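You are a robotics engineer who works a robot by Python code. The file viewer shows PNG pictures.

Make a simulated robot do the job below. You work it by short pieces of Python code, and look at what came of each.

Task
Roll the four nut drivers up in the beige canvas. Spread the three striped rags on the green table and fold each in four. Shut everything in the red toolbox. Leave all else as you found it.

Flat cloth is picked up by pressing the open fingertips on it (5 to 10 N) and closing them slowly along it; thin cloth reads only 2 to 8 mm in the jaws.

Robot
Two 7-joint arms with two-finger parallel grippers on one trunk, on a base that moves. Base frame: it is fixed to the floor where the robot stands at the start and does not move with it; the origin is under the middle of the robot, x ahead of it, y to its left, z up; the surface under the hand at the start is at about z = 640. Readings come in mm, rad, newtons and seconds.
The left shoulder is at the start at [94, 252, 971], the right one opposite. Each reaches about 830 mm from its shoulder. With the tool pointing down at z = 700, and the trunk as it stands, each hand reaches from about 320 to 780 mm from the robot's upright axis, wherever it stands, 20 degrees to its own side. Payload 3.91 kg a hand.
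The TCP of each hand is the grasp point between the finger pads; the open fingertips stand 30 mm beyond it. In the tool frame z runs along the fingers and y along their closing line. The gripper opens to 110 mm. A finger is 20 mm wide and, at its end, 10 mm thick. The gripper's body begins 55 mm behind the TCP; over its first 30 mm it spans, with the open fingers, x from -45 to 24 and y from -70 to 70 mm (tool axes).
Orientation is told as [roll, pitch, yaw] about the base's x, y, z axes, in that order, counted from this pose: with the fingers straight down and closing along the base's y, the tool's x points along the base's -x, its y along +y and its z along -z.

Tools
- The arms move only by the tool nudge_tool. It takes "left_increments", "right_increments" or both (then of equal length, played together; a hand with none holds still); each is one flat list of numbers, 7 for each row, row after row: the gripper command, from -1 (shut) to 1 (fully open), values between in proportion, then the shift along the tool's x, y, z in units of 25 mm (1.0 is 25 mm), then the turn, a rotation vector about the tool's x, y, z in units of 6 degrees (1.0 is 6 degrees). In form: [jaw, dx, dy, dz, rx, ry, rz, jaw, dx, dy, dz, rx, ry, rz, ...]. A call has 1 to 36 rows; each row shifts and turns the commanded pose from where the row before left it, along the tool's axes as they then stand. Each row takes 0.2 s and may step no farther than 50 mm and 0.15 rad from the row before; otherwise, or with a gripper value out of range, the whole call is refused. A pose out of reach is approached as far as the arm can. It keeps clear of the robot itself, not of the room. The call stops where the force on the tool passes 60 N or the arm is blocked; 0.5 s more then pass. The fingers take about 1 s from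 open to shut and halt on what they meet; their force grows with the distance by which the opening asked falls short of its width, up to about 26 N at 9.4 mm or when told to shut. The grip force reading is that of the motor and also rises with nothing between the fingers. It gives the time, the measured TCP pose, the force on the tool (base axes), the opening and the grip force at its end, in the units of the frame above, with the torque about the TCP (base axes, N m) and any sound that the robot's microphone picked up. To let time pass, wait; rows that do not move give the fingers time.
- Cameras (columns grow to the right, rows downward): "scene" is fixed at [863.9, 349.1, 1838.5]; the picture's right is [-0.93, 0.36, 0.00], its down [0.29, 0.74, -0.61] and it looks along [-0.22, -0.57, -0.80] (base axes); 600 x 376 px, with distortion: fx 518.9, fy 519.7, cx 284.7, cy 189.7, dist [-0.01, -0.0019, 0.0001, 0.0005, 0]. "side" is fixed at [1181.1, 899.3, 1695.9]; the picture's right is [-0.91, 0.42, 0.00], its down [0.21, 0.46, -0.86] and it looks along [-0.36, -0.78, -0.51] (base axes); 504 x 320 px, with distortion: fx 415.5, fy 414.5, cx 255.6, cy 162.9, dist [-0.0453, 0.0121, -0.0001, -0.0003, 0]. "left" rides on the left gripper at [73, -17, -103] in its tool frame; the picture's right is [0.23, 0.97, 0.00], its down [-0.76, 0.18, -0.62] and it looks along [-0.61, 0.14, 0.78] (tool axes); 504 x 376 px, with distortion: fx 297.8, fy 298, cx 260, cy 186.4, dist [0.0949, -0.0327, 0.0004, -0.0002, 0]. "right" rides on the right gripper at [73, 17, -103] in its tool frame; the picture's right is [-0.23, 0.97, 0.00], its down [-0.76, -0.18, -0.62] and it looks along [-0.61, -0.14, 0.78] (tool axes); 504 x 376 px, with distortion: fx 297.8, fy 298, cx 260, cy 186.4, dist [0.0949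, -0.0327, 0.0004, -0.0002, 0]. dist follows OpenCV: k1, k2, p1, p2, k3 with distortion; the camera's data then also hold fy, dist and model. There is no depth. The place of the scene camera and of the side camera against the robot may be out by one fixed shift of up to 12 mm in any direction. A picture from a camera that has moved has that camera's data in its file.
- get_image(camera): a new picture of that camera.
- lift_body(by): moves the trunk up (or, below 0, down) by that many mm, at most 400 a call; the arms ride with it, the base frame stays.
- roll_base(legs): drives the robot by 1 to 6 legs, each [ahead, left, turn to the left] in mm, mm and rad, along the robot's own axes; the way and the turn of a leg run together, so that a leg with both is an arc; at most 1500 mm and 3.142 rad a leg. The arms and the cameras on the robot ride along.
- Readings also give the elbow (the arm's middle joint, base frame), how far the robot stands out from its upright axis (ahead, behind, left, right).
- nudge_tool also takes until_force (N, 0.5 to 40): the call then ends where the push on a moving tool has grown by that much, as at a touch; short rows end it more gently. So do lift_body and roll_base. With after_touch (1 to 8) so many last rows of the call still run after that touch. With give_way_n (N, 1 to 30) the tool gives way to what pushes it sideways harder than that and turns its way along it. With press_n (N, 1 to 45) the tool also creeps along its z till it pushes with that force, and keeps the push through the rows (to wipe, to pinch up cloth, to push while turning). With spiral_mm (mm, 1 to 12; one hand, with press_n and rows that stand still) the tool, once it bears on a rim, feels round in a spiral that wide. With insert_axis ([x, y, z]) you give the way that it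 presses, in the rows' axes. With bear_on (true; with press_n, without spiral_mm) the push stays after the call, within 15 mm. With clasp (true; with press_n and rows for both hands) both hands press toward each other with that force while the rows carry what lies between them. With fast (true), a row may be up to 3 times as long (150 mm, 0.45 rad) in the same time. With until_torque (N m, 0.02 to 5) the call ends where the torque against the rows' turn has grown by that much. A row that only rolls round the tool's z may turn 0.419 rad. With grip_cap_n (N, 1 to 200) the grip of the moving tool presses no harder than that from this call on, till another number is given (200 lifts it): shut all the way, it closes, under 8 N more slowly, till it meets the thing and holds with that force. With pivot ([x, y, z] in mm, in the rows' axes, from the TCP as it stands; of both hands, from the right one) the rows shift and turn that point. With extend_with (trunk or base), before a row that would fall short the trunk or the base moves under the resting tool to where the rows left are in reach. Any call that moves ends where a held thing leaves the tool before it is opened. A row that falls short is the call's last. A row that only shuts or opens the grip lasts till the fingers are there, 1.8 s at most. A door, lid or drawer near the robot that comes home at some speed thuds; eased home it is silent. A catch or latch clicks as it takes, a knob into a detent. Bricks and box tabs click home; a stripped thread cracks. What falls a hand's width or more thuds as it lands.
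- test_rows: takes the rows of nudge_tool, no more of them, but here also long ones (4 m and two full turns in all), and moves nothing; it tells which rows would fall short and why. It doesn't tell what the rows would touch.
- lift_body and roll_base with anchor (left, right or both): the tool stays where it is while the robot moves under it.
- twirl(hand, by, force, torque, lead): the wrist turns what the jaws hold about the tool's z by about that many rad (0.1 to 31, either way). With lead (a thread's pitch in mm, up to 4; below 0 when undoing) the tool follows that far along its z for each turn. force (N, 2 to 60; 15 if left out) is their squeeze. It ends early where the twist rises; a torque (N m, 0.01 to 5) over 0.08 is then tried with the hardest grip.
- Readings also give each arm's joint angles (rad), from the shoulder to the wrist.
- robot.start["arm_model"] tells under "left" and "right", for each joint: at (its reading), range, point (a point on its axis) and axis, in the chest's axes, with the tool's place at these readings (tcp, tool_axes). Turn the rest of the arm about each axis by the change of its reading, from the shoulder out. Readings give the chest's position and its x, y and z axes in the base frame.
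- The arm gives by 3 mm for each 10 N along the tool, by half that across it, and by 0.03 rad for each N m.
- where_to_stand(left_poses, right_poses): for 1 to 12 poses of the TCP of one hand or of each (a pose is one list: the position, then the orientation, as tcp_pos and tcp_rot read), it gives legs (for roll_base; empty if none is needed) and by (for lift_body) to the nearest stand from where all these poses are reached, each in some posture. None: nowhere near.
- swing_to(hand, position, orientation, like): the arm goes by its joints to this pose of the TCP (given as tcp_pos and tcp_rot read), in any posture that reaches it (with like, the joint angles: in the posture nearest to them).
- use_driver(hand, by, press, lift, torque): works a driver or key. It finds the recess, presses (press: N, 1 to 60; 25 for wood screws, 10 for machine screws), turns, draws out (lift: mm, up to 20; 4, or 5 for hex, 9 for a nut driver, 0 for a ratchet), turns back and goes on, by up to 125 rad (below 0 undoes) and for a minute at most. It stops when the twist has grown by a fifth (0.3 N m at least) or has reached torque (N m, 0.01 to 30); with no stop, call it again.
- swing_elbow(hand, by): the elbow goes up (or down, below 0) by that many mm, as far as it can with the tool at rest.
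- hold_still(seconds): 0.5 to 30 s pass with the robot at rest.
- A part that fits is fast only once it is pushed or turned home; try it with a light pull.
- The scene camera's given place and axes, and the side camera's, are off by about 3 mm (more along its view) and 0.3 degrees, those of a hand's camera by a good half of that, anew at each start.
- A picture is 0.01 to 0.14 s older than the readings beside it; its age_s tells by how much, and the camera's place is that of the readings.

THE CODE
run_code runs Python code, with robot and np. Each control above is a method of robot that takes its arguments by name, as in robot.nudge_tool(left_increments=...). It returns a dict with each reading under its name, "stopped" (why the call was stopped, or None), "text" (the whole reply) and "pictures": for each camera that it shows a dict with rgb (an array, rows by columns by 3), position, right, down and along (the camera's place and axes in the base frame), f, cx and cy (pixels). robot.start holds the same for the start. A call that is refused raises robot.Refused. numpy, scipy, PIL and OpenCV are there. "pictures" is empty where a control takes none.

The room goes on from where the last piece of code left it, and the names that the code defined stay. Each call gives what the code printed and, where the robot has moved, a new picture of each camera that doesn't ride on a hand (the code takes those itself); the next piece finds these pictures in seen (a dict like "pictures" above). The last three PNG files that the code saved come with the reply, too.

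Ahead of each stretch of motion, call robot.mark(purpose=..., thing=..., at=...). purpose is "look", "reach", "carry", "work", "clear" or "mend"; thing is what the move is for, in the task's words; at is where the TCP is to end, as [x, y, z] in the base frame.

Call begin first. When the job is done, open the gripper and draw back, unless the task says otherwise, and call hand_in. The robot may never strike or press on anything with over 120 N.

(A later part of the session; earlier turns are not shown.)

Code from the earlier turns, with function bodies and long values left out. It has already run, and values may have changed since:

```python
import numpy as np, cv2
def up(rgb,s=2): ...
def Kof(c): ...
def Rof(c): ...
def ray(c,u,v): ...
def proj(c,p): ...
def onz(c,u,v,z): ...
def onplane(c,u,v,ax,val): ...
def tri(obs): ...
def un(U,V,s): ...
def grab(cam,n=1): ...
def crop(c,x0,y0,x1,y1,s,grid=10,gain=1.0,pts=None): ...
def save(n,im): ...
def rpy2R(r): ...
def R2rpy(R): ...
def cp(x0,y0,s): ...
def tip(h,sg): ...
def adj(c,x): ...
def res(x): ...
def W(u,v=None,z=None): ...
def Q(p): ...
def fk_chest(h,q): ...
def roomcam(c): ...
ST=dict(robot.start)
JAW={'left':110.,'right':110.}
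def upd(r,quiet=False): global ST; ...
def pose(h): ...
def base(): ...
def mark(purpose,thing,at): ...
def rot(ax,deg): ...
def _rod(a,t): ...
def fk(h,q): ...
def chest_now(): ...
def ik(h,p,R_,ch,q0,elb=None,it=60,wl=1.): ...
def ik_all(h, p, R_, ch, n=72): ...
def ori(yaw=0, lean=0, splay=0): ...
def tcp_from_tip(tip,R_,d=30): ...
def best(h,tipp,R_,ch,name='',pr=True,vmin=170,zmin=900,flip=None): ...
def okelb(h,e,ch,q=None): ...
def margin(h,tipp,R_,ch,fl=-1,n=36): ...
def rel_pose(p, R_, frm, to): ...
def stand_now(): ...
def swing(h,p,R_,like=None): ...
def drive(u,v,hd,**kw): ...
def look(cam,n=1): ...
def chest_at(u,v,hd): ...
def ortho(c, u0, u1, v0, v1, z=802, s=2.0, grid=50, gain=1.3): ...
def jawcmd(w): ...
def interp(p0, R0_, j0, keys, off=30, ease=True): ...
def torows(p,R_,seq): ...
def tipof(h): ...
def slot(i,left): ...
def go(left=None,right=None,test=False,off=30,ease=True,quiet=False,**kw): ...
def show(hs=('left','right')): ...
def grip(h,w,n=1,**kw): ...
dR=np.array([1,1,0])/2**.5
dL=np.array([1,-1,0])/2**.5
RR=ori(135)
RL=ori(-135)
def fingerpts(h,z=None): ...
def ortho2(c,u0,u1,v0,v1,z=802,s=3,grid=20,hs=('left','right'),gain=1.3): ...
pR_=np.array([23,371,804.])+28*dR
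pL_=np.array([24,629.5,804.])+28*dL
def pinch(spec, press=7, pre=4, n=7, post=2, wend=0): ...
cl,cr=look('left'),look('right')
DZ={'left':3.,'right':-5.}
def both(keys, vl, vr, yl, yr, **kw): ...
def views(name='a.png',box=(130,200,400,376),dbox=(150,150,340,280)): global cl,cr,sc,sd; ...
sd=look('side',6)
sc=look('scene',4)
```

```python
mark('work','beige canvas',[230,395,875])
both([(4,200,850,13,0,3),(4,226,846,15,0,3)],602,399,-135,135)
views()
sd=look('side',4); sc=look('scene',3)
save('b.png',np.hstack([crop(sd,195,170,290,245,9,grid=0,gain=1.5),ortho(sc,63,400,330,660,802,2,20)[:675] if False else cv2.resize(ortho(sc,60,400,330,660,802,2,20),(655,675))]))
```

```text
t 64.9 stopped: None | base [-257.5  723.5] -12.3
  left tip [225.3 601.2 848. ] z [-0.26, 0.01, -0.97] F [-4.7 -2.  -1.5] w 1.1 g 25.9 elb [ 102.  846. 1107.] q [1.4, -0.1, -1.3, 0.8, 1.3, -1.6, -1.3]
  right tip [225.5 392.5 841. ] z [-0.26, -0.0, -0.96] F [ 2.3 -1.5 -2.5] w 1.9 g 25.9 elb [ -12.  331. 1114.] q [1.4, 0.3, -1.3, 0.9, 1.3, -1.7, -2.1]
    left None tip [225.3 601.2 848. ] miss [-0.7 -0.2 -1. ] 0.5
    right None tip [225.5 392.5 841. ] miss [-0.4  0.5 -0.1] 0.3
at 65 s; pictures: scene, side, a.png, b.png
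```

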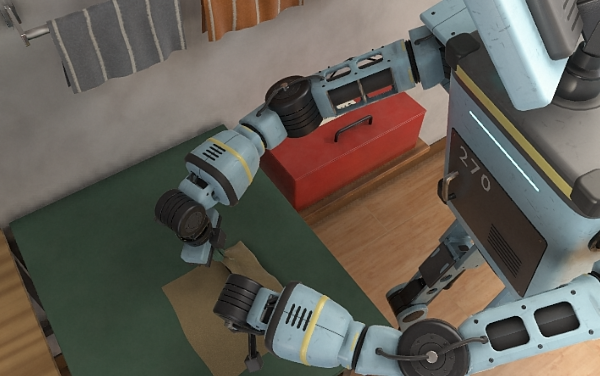

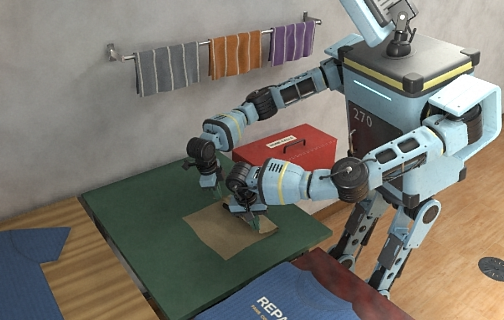

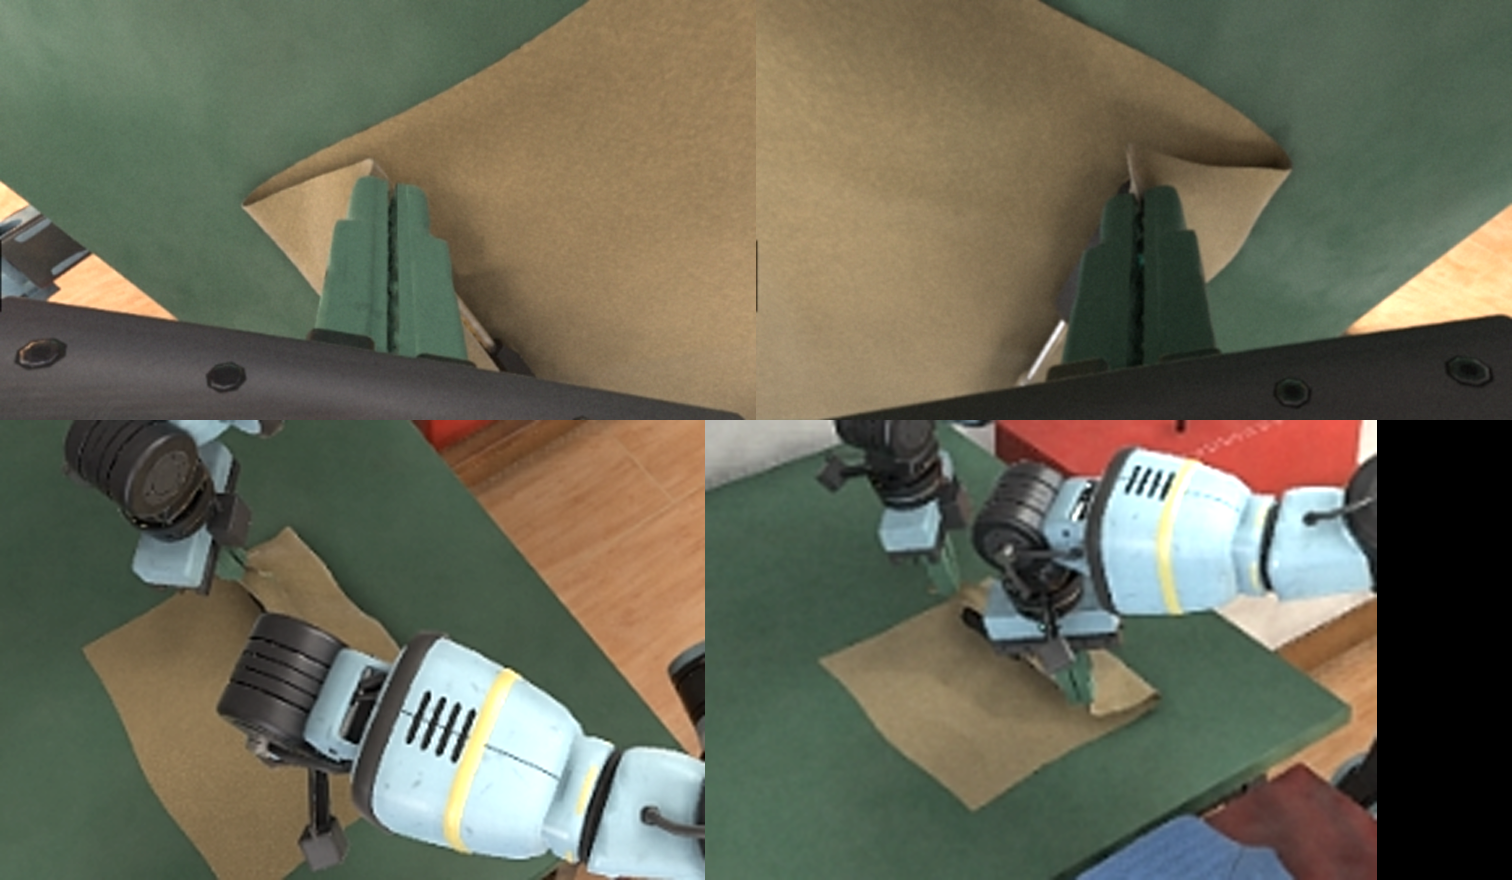

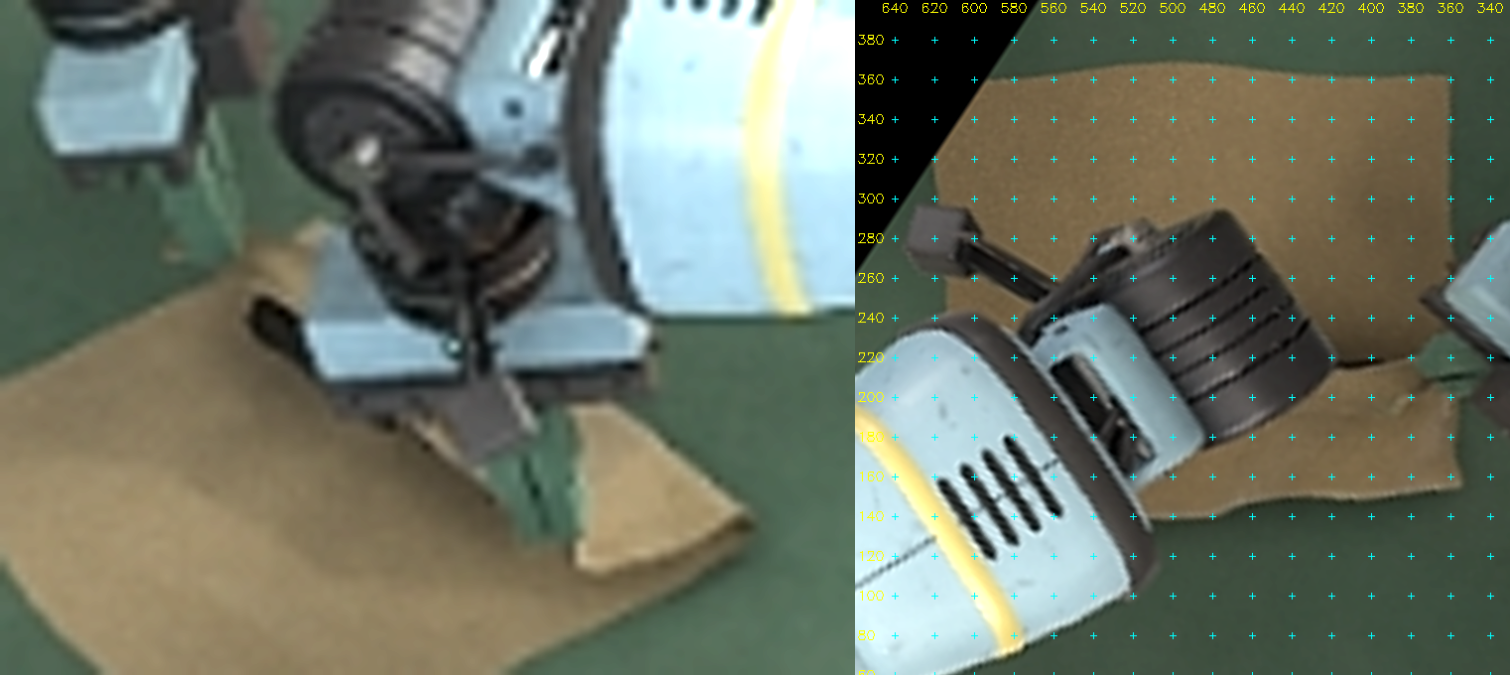

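```python
save('a.png',np.hstack([crop(cl,200,80,400,270,4,grid=20,gain=1.6),crop(cr,140,70,340,260,4,grid=20,gain=1.8)]))
print(onz(cl,331,229,812),onz(cl,312,207,812),onz(cr,192,235,812),onz(cr,204,215,812),onz(sd,223.5,205,812))
print('left fold',onz(cl,162,137,806),'right fold',onz(cr,356,111,806))
```

```text
[209.5 480.3 812. ] [206.8 509.7 812. ] [207.7 512.1 812. ] [209.3 486.3 812. ] [213.1 399.5 812. ]
left fold [131.7 609.5 806. ] right fold [155.7 366.5 806. ]
at 65 s; pictures: a.png
```

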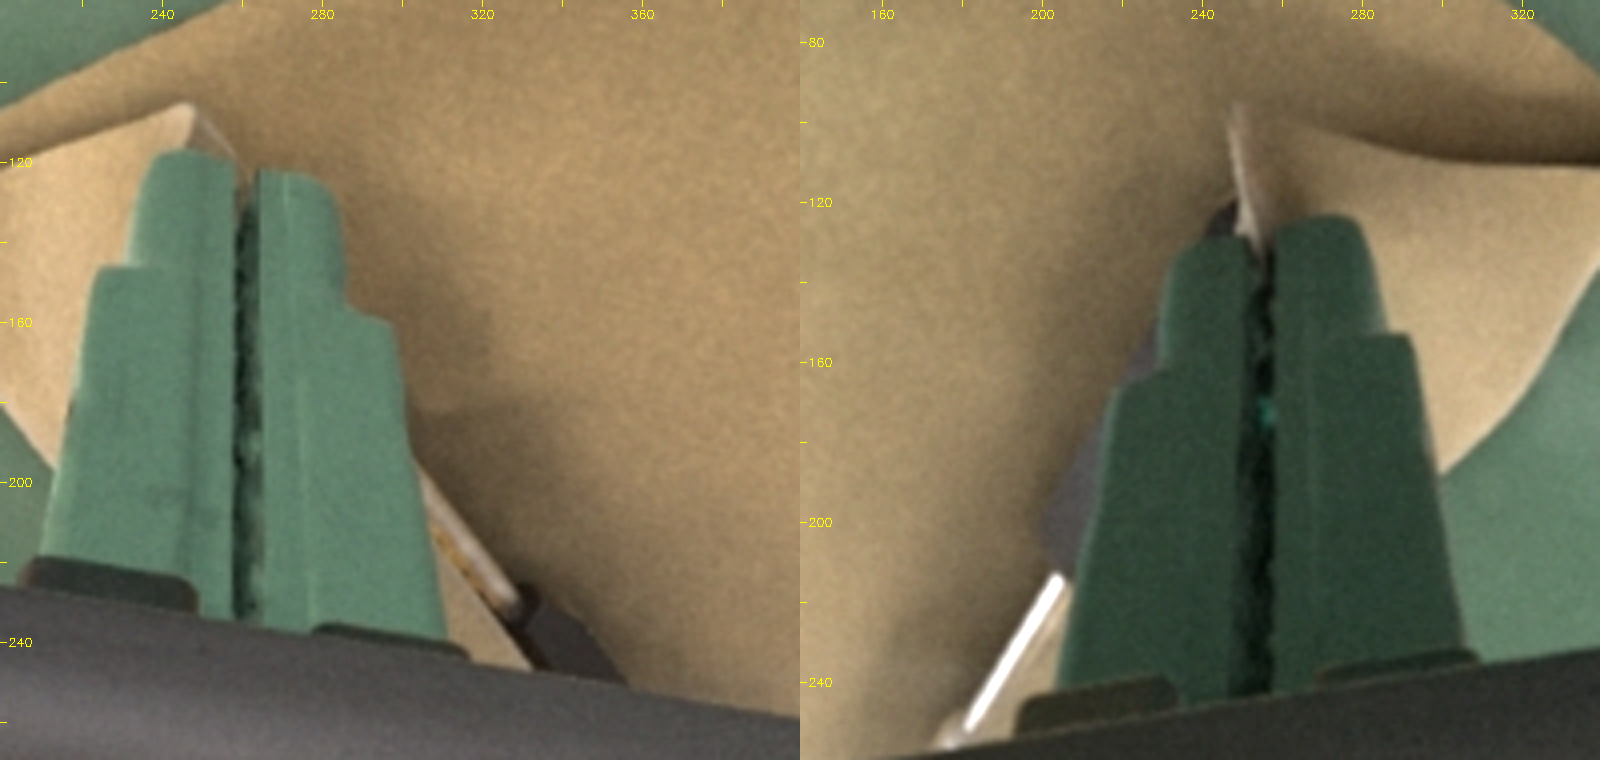

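```python
mark('work','beige canvas',[253,388,888])
both([(4,244,864,15,0,3)],598,395,-135,135)
views()
sd=look('side',4); sc=look('scene',3)
save('b.png',np.hstack([crop(sd,190,170,285,245,9,grid=0,gain=1.5),cv2.resize(ortho(sc,60,400,330,660,802,2,20),(655,675))]))
```

```text
t 66.1 stopped: None | base [-257.5  723.5] -12.3
  left tip [244.4 596.4 867.9] z [-0.26, -0.0, -0.97] F [-4.5 -2.2 -1.6] w 1.1 g 26.2 elb [ 102.  828. 1127.] q [1.4, -0.1, -1.3, 0.6, 1.3, -1.6, -1.4]
  right tip [244.1 386.8 858.5] z [-0.26, 0.01, -0.97] F [ 2.6 -1.  -2.7] w 1.9 g 26.3 elb [   0.  346. 1128.] q [1.4, 0.3, -1.3, 0.7, 1.3, -1.7, -2.1]
    left None tip [244.4 596.4 867.9] miss [ 0.5 -0.3  0.9] 0.2
    right None tip [244.1 386.8 858.5] miss [ 0.1 -1.1 -0.5] 0.4
at 67 s; pictures: scene, side, a.png, b.png
```

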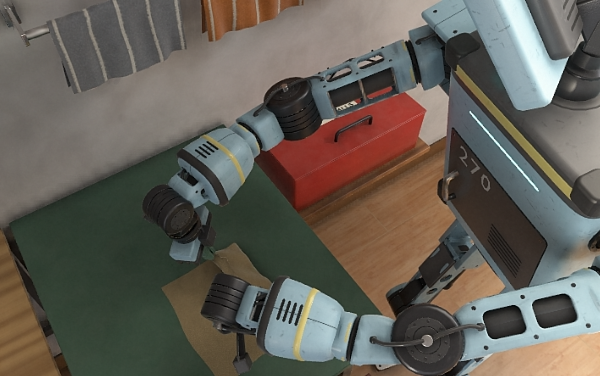

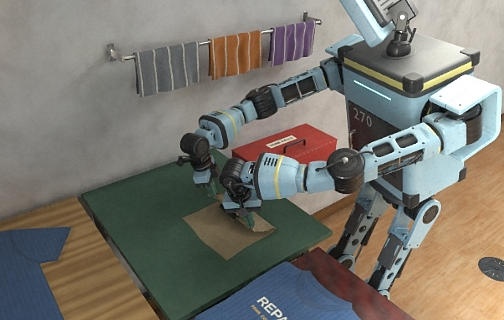

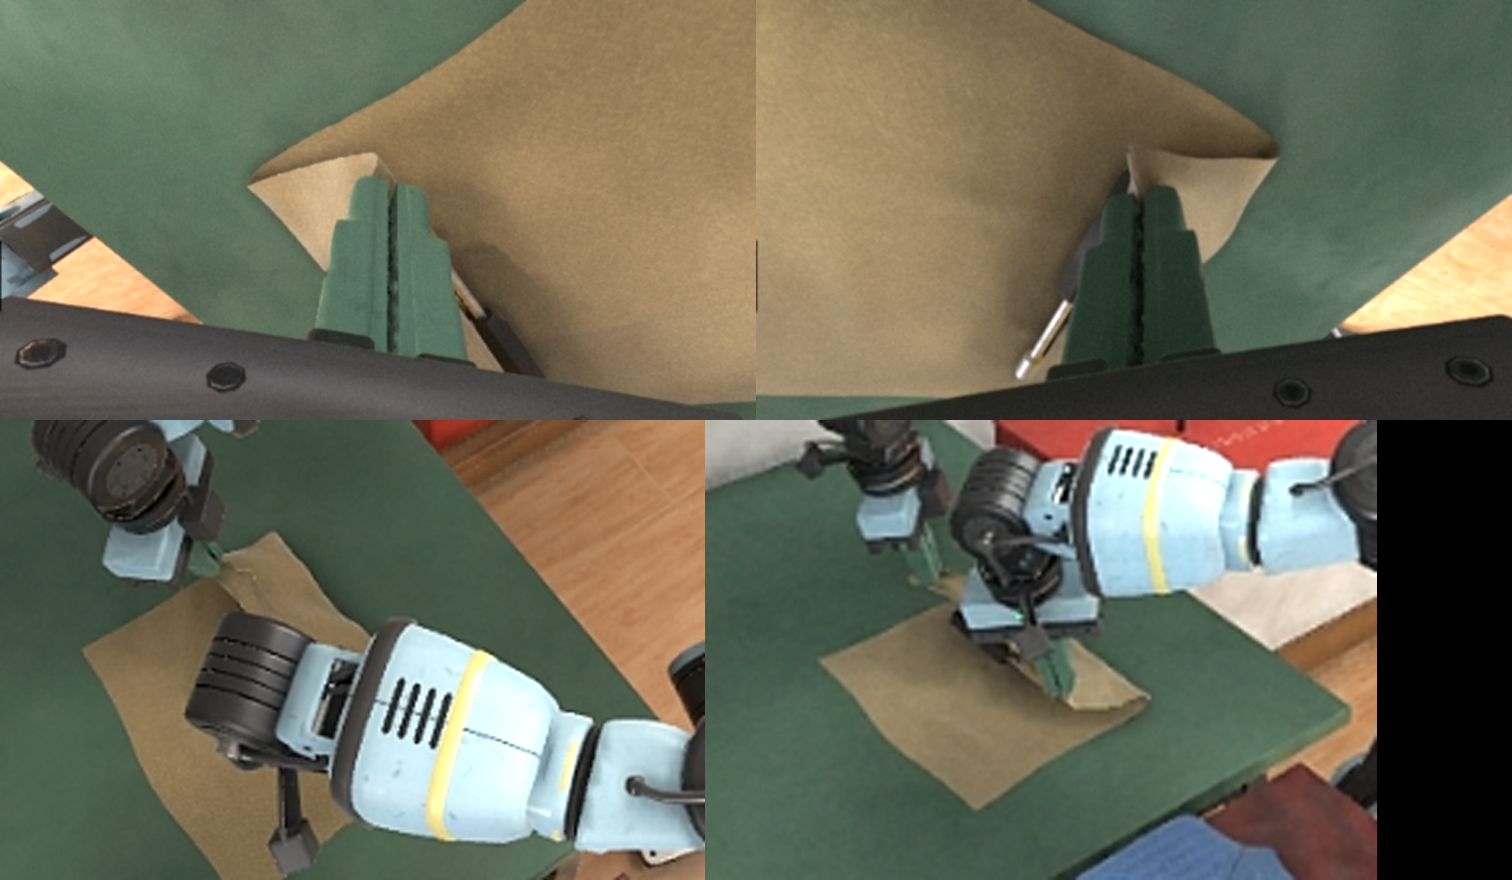

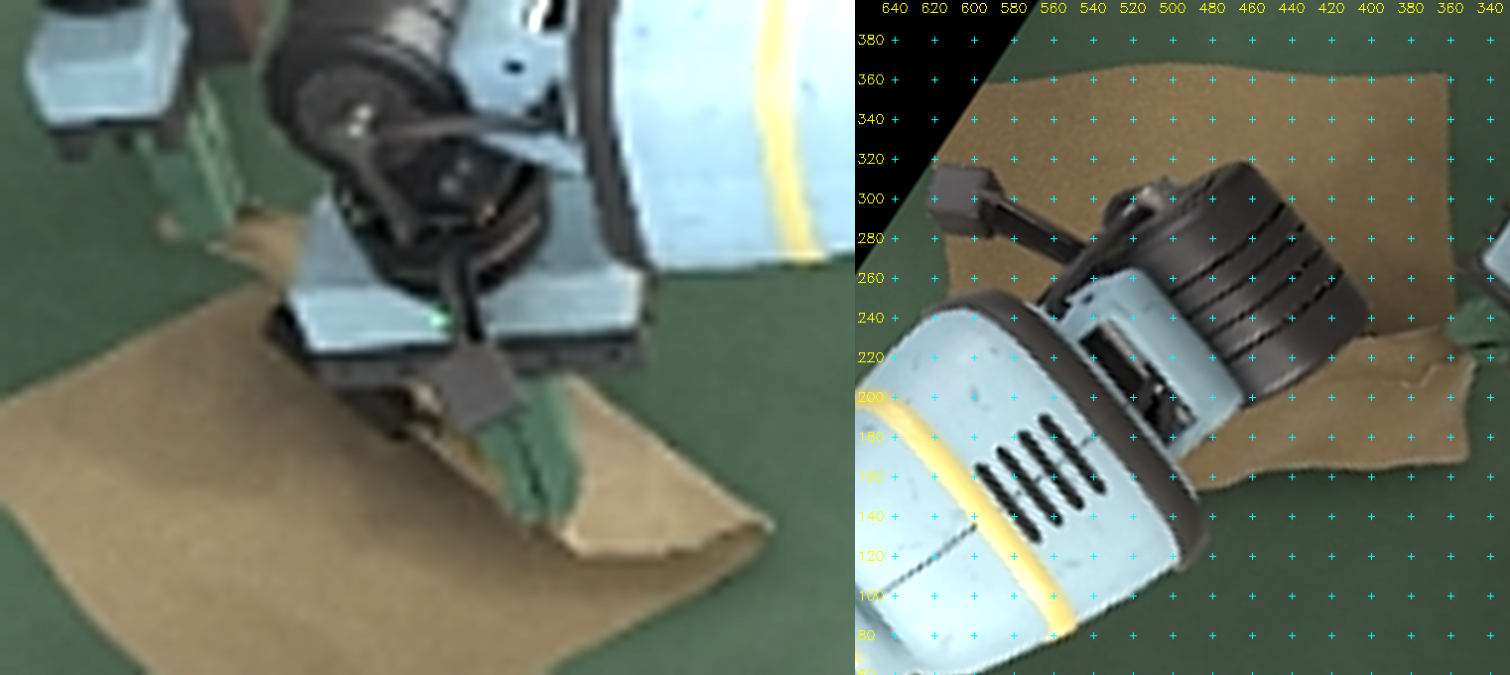

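```python
save('a.png',np.hstack([crop(cl,200,80,400,270,4,grid=20,gain=1.6),crop(cr,140,70,340,260,4,grid=20,gain=1.8)]))
save('b.png',crop(sc,205,235,275,305,12,grid=10,gain=1.9))
print(onz(cl,321,207,812),onz(cl,305,188,812),onz(cr,180,243,812),onz(cr,205,201,812))
print('left fold',onz(cl,165,124,806),'right fold',onz(cr,348,102,806))
```

```text
[221.7 482.5 812. ] [219.1 508.4 812. ] [220.7 545.  812. ] [224.1 484.7 812. ]
left fold [142.4 605.6 806. ] right fold [170.1 363.4 806. ]
at 67 s; pictures: a.png, b.png
```

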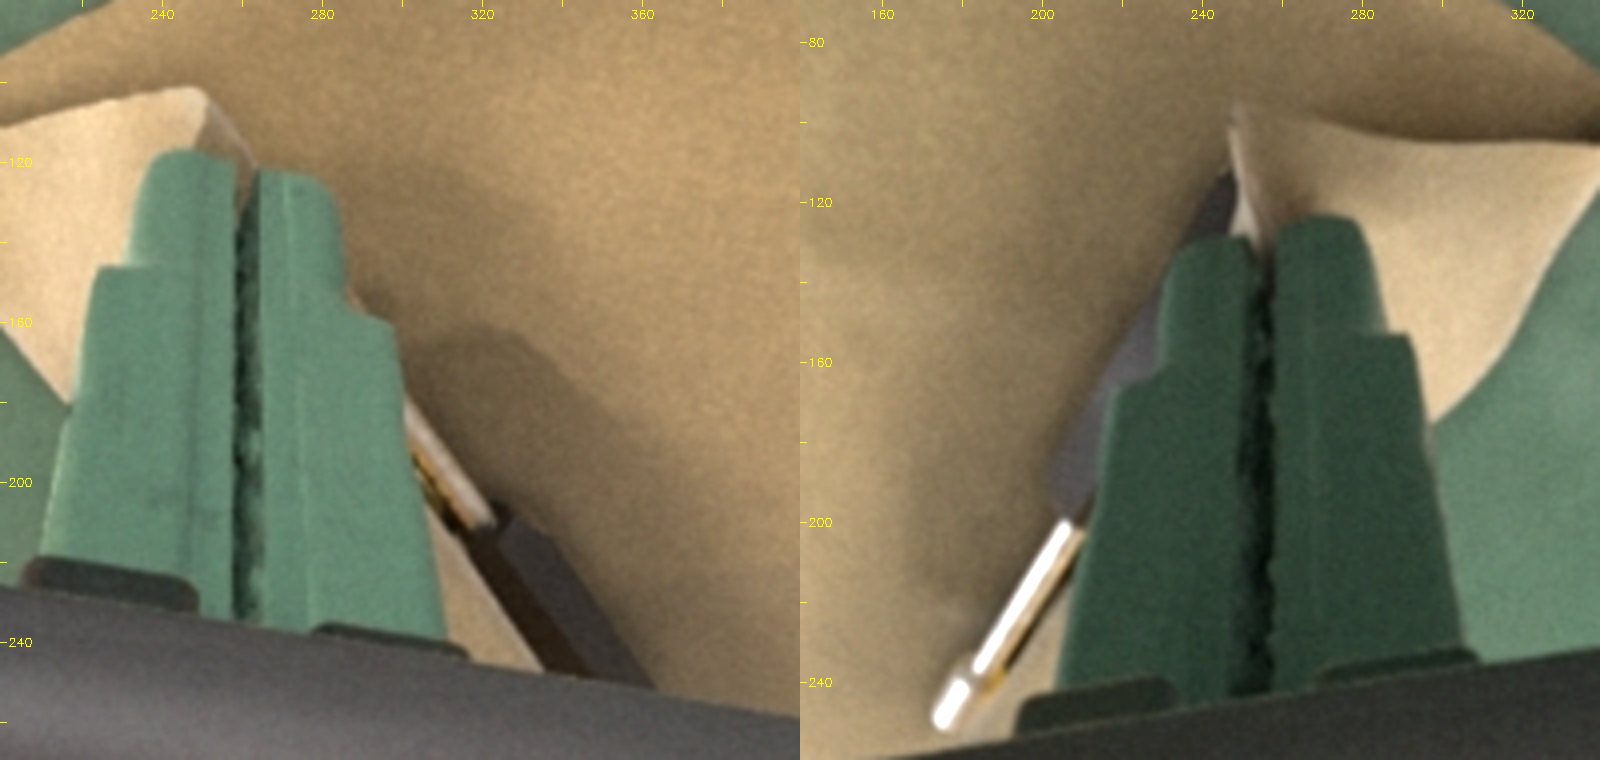

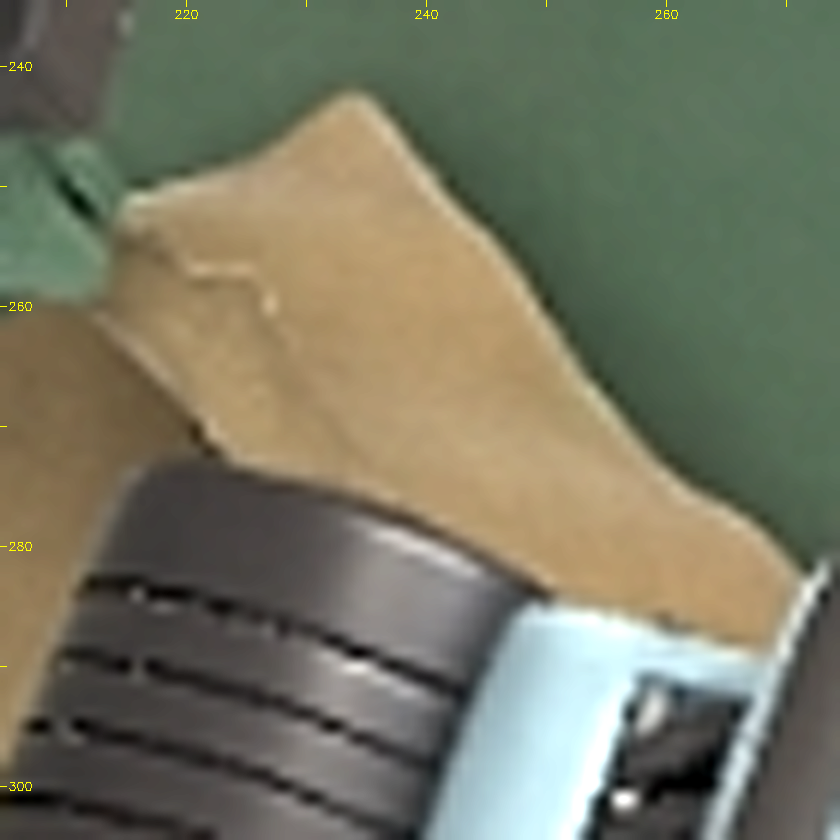

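```python
mark('work','beige canvas',[230,372,832])
def kk(h,lst):
    sg=1 if h=='left' else -1
    return [(n,[u,v,z+DZ[h]],ori(-sg*yw,l,sg*sp),j) for n,u,v,z,yw,l,sp,j in lst]
kl=kk('left',[(3,249,592,835,120,15,4,0),(3,241,589,807,100,15,8,0),(4,222,588,805,92,15,10,0)])
kr=kk('right',[(3,251,383,835,120,15,4,0),(3,243,380,807,100,15,8,0),(4,224,379,805,92,15,10,0)])
go(left=kl,right=kr)
views()
```

```text
t 69.1 stopped: None | base [-257.5  723.5] -12.3
  left tip [222.5 587.6 808.9] z [-0.25, -0.18, -0.95] F [-1.4 -1.3  3.4] w 1.1 g 25.9 elb [  96.  869. 1076.] q [1.3, -0.0, -1.2, 0.8, 1.3, -1.4, -0.6]
  right tip [224.4 379.4 800.2] z [-0.26, 0.18, -0.95] F [ 3.2 -1.1 -0.9] w 1.9 g 26.0 elb [ -15.  342. 1098.] q [1.3, 0.3, -1.2, 0.6, 1.4, -1.6, -1.5]
    left None tip [222.5 587.6 808.9] miss [ 0.3 -0.3  1. ] 0.3
    right None tip [224.4 379.4 800.2] miss [0.4 0.2 0.2] 0.3
at 69 s; pictures: scene, side, a.png
```

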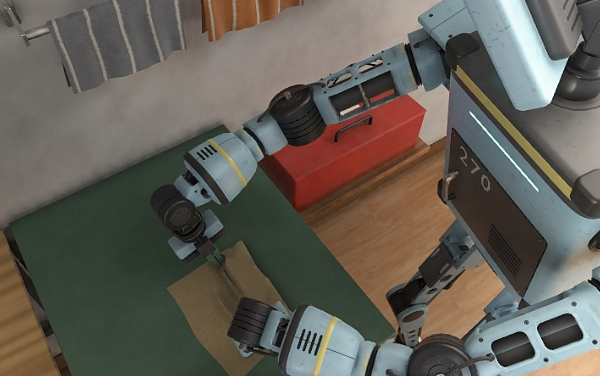

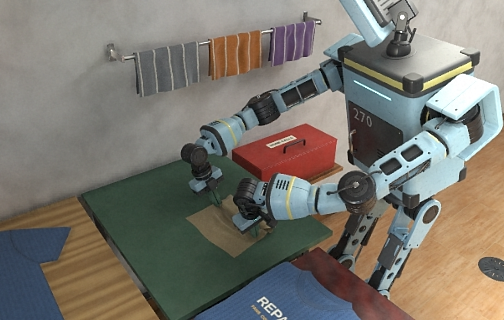

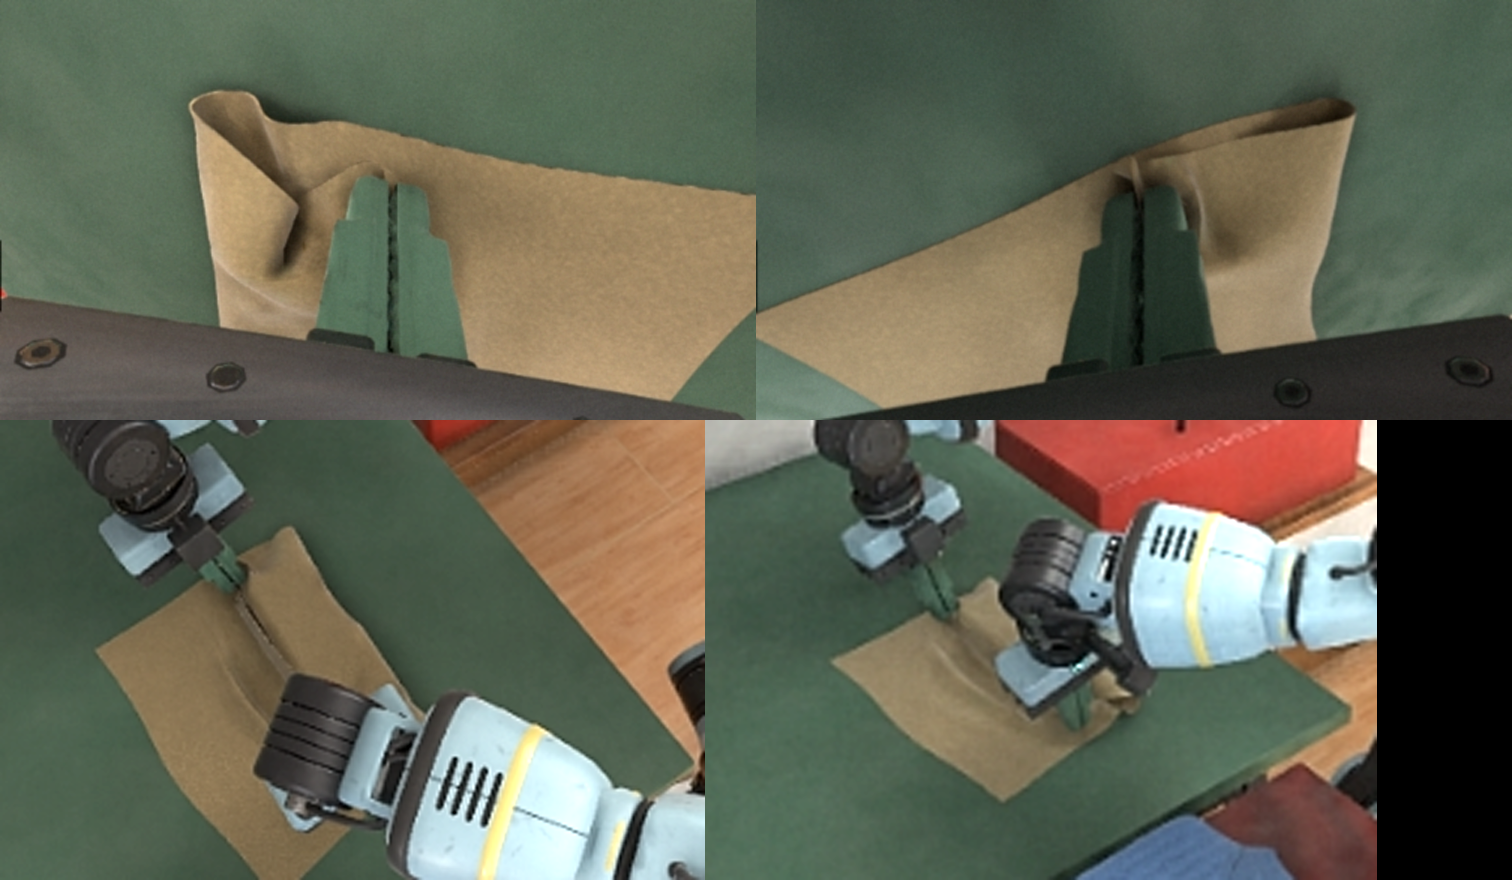

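```python
sd=look('side',4); sc=look('scene',4)
save('a.png',np.hstack([crop(sd,180,175,285,262,8,grid=0,gain=1.5),cv2.resize(ortho(sc,80,380,330,660,802,2.5,20,1.6),(765,696))]))
save('b.png',crop(sc,195,235,285,325,10,grid=10,gain=1.9))
```

```text
at 69 s; pictures: a.png, b.png
```

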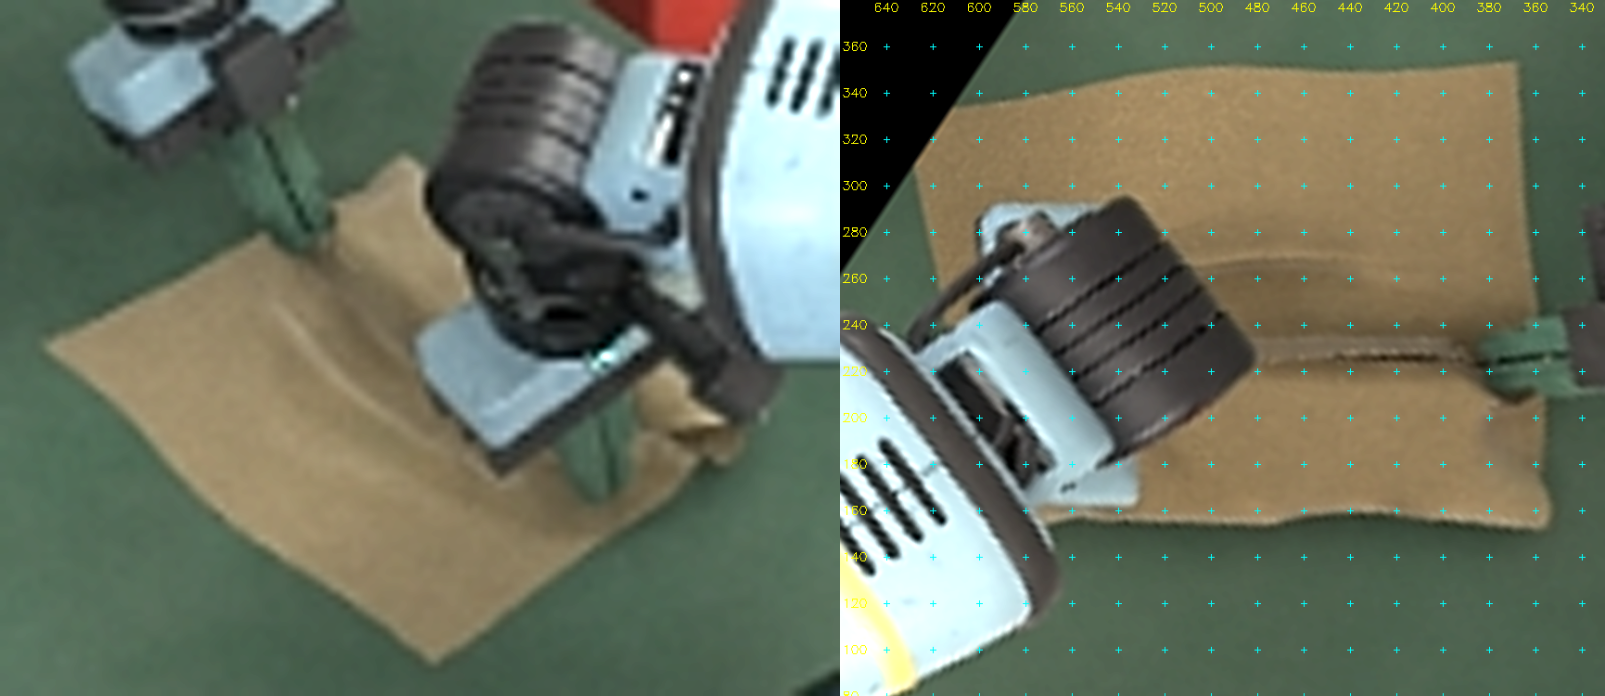

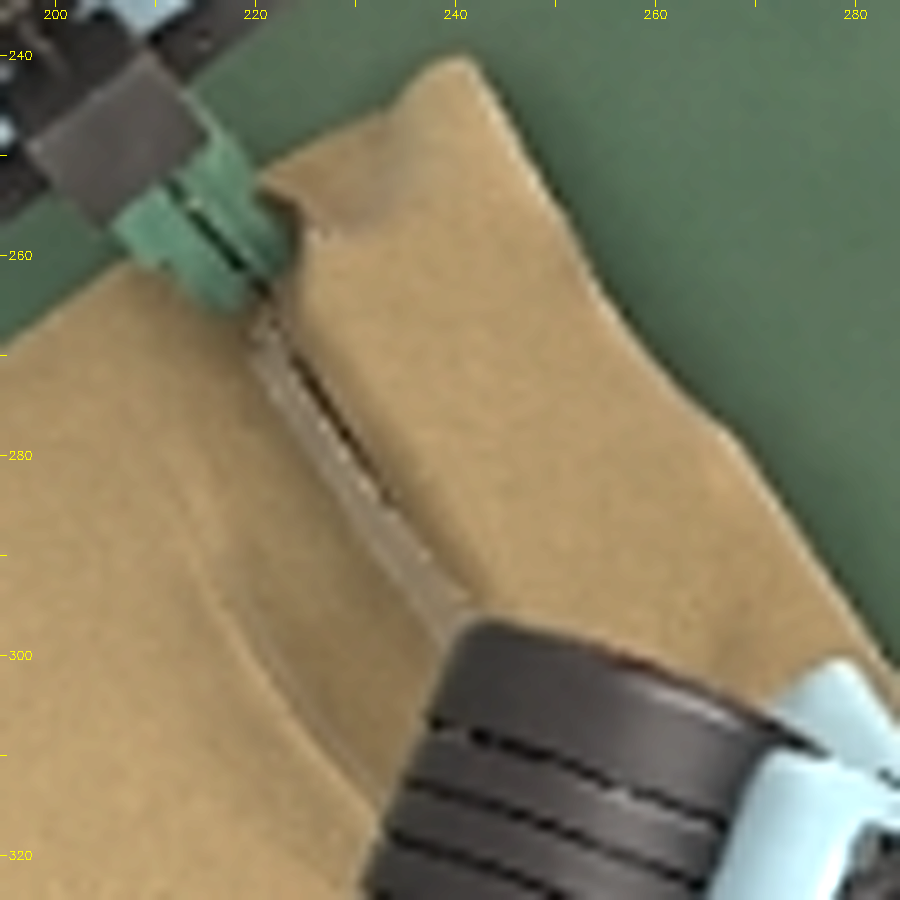

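```python
mark('clear','beige canvas',[225,372,870])
def opening(spec,press=None,n=5):
    a={}
    for h,(w1,d) in spec.items():
        p,R_=pose(h); w0=max(JAW[h],ST[h+'_grip_width']); dt=R_.T@np.array(d,float)/25; rows=[]
        for i in range(n): rows+=[jawcmd(w0+(w1-w0)*(i+1)/n),*(dt/n),0,0,0]
        a[h+'_increments']=[float(x) for x in rows]; JAW[h]=w1
    r=upd(robot.nudge_tool(**a,**({} if press is None else {'press_n':press})),True); show(list(spec)); return r
opening({'left':(28,[14,0,3.3]),'right':(16,[8,0,1.2])},n=5)
tl,tr=tipof('left'),tipof('right')
go(left=[(3,tl+[8,4,36],None,28)],right=[(3,tr+[8,-4,36],None,20)])
views()
```

```text
t 70.4 stopped: None | base [-257.5  723.5] -12.3
  left tip [235.1 587.6 812.6] z [-0.25, -0.18, -0.95] F [-4.4 -0.5  4.2] w 27.8 g 0.0 elb [  96.  857. 1085.] q [1.3, -0.1, -1.2, 0.7, 1.3, -1.4, -0.7]
  right tip [231.3 378.5 802.1] z [-0.26, 0.17, -0.95] F [ 1.4 -2.6  1.5] w 15.4 g 0.1 elb [  -4.  358. 1104.] q [1.4, 0.2, -1.2, 0.5, 1.4, -1.6, -1.6]
t 71.5 stopped: None | base [-257.5  723.5] -12.3
  left tip [244.6 592.7 847.1] z [-0.25, -0.17, -0.95] F [-3.1 -0.7 -1.6] w 28.5 g 0.1 elb [ 106.  868. 1096.] q [1.3, -0.0, -1.2, 0.8, 1.3, -1.5, -0.6]
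  right tip [239.5 374.7 837. ] z [-0.26, 0.17, -0.95] F [ 2.4 -2.3 -2.4] w 18.2 g 0.2 elb [  -3.  347. 1118.] q [1.4, 0.3, -1.2, 0.6, 1.4, -1.6, -1.5]
    left None tip [244.6 592.7 847.1] miss [ 1.5  1.  -1.5] 0.3
    right None tip [239.5 374.7 837. ] miss [ 0.2  0.2 -1.1] 0.1
at 71 s; pictures: scene, side, a.png
```

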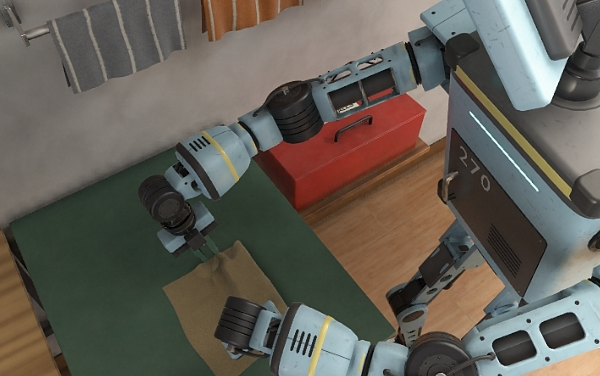

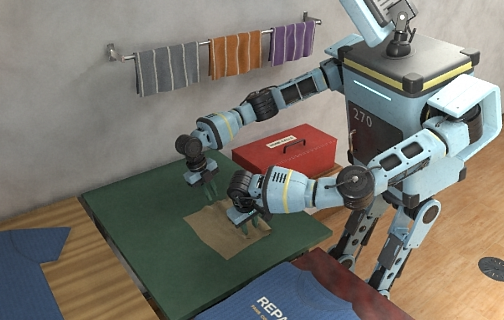

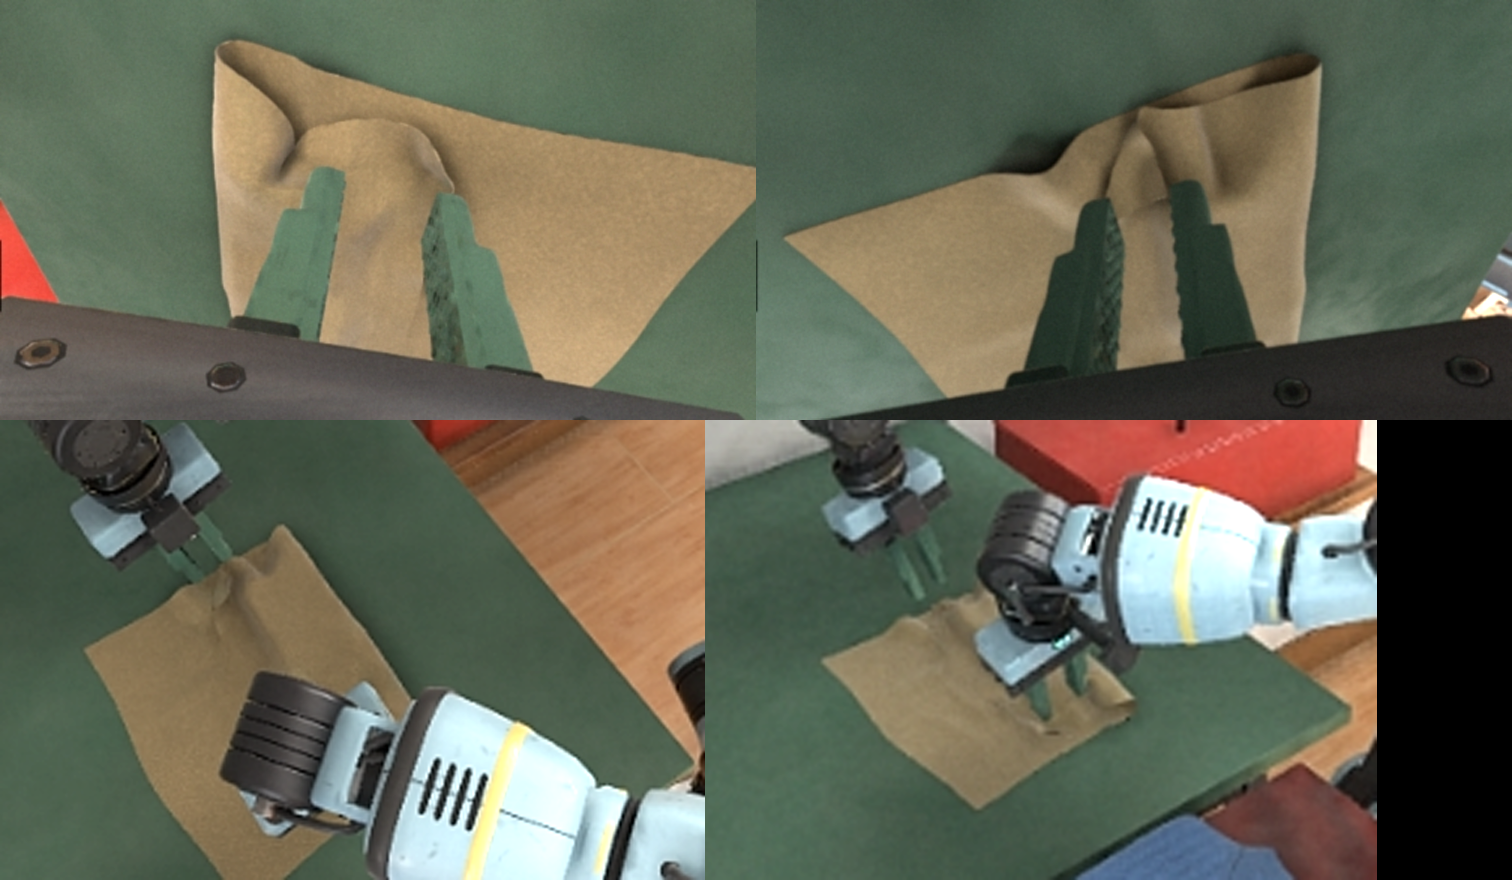

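```python
sc=look('scene',4); cl=look('left',3); cr=look('right',3)
save('a.png',np.hstack([ortho(cl,120,320,480,640,804,3.5,20,1.5),ortho(cr,120,320,340,500,804,3.5,20,1.5)]))
save('b.png',ortho(sc,120,380,330,660,806,3,20,1.8))
```

```text
at 71 s; pictures: a.png, b.png
```

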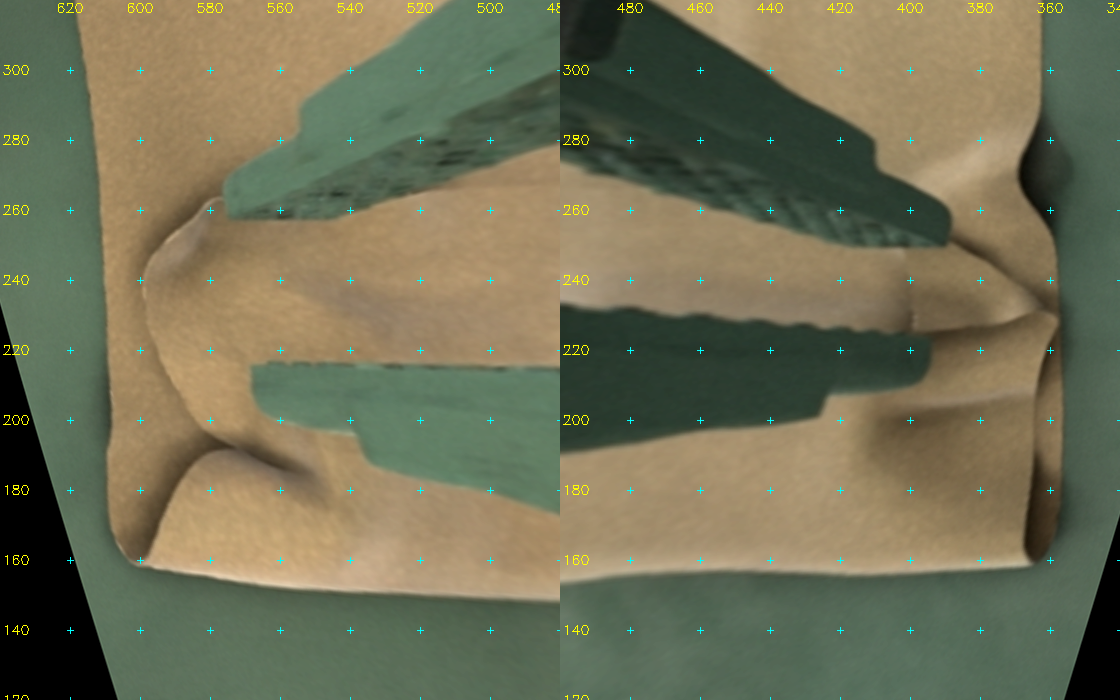

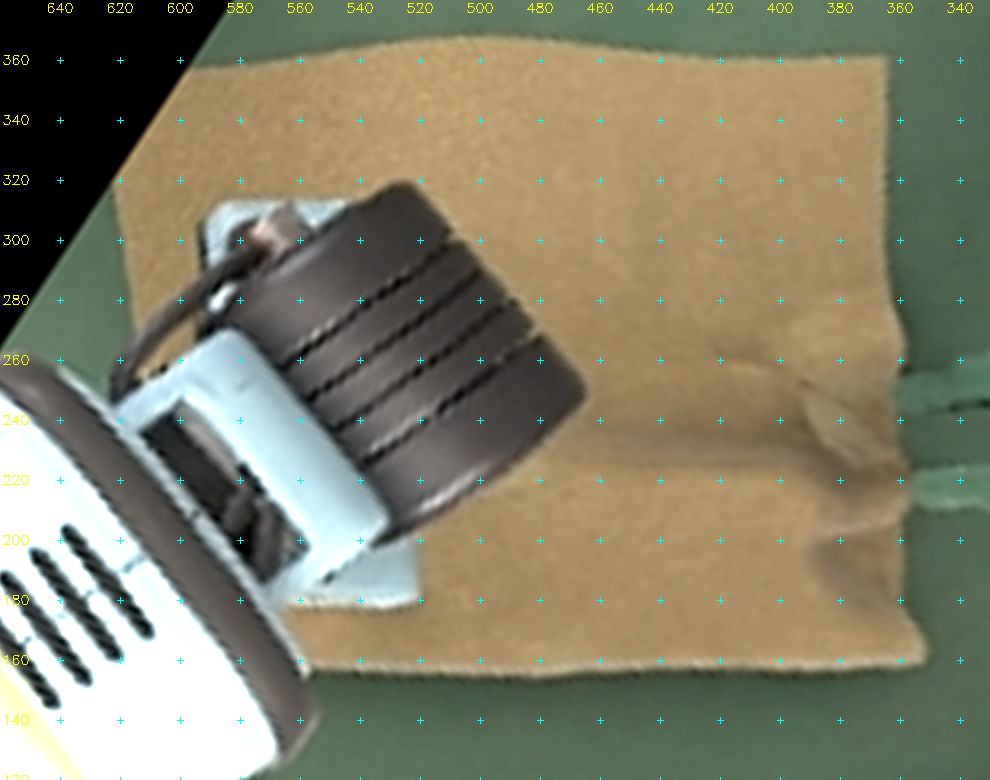

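```python
mark('work','beige canvas',[190,410,850])
kl=kk('left',[(3,224,562,840,90,4,10,0),(2,215,552,829,89,0,10,0)])
kr=kk('right',[(3,236,404,838,90,4,10,0),(2,232,414,829,89,0,10,0)])
go(left=kl,right=kr,quiet=True)
def stroke(spec,press,pre,n):
    a={}
    for h,d in spec.items():
        p,R_=pose(h); dt=R_.T@np.array(d,float)/25; j=jawcmd(JAW[h])
        a[h+'_increments']=[float(x) for x in [j,0,0,0,0,0,0]*pre+[j,*(dt/n),0,0,0]*n]
    r=upd(robot.nudge_tool(**a,press_n=press),True); show(list(spec)); return r
show()
stroke({'left':[-22,0,0],'right':[-22,0,0]},3,4,6)
views()
```

```text
t 73.1 stopped: None | base [-257.5  723.5] -12.3
  left tip [213.8 552.  831.8] z [0.0, -0.18, -0.98] F [-3.  -0.3 -1.5] w 0.0 g 19.9 elb [  98.  876. 1078.] q [1.3, 0.0, -1.3, 1.1, 1.1, -1.4, -0.3]
  right tip [231.7 414.5 823.8] z [0.0, 0.18, -0.98] F [ 2.3 -2.1 -1.9] w 0.0 g 19.3 elb [ -60.  283. 1085.] q [1.2, 0.5, -1.2, 1.2, 1.3, -1.4, -1.2]
t 75.2 stopped: stopped in row 9 (left hand): the force on the tool passed its limit at 111 N (the readings are from after the stop); the commanded pose is now the measured one | base [-257.5  723.5] -12.3
  left tip [204.7 549.2 828.2] z [-0.0, -0.18, -0.98] F [-2.9 -0.5 -1.4] w 0.0 g 20.0 elb [  96.  875. 1073.] q [1.3, -0.0, -1.3, 1.1, 1.0, -1.4, -0.3]
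  right tip [220.7 416.  811.4] z [0.01, 0.18, -0.98] F [ 2.5 -2.1 -1.9] w 0.0 g 19.1 elb [ -70.  278. 1078.] q [1.2, 0.5, -1.2, 1.2, 1.2, -1.4, -1.2]
  >> stops so far: 1, the hardest at 111 N | stopped in row 9 (left hand): the force on the tool passed its limit at 111 N (the readings are from after the stop); the commanded pose is now the measured one
at 75 s; hardest force stop 111 N; pictures: scene, side, a.png
```

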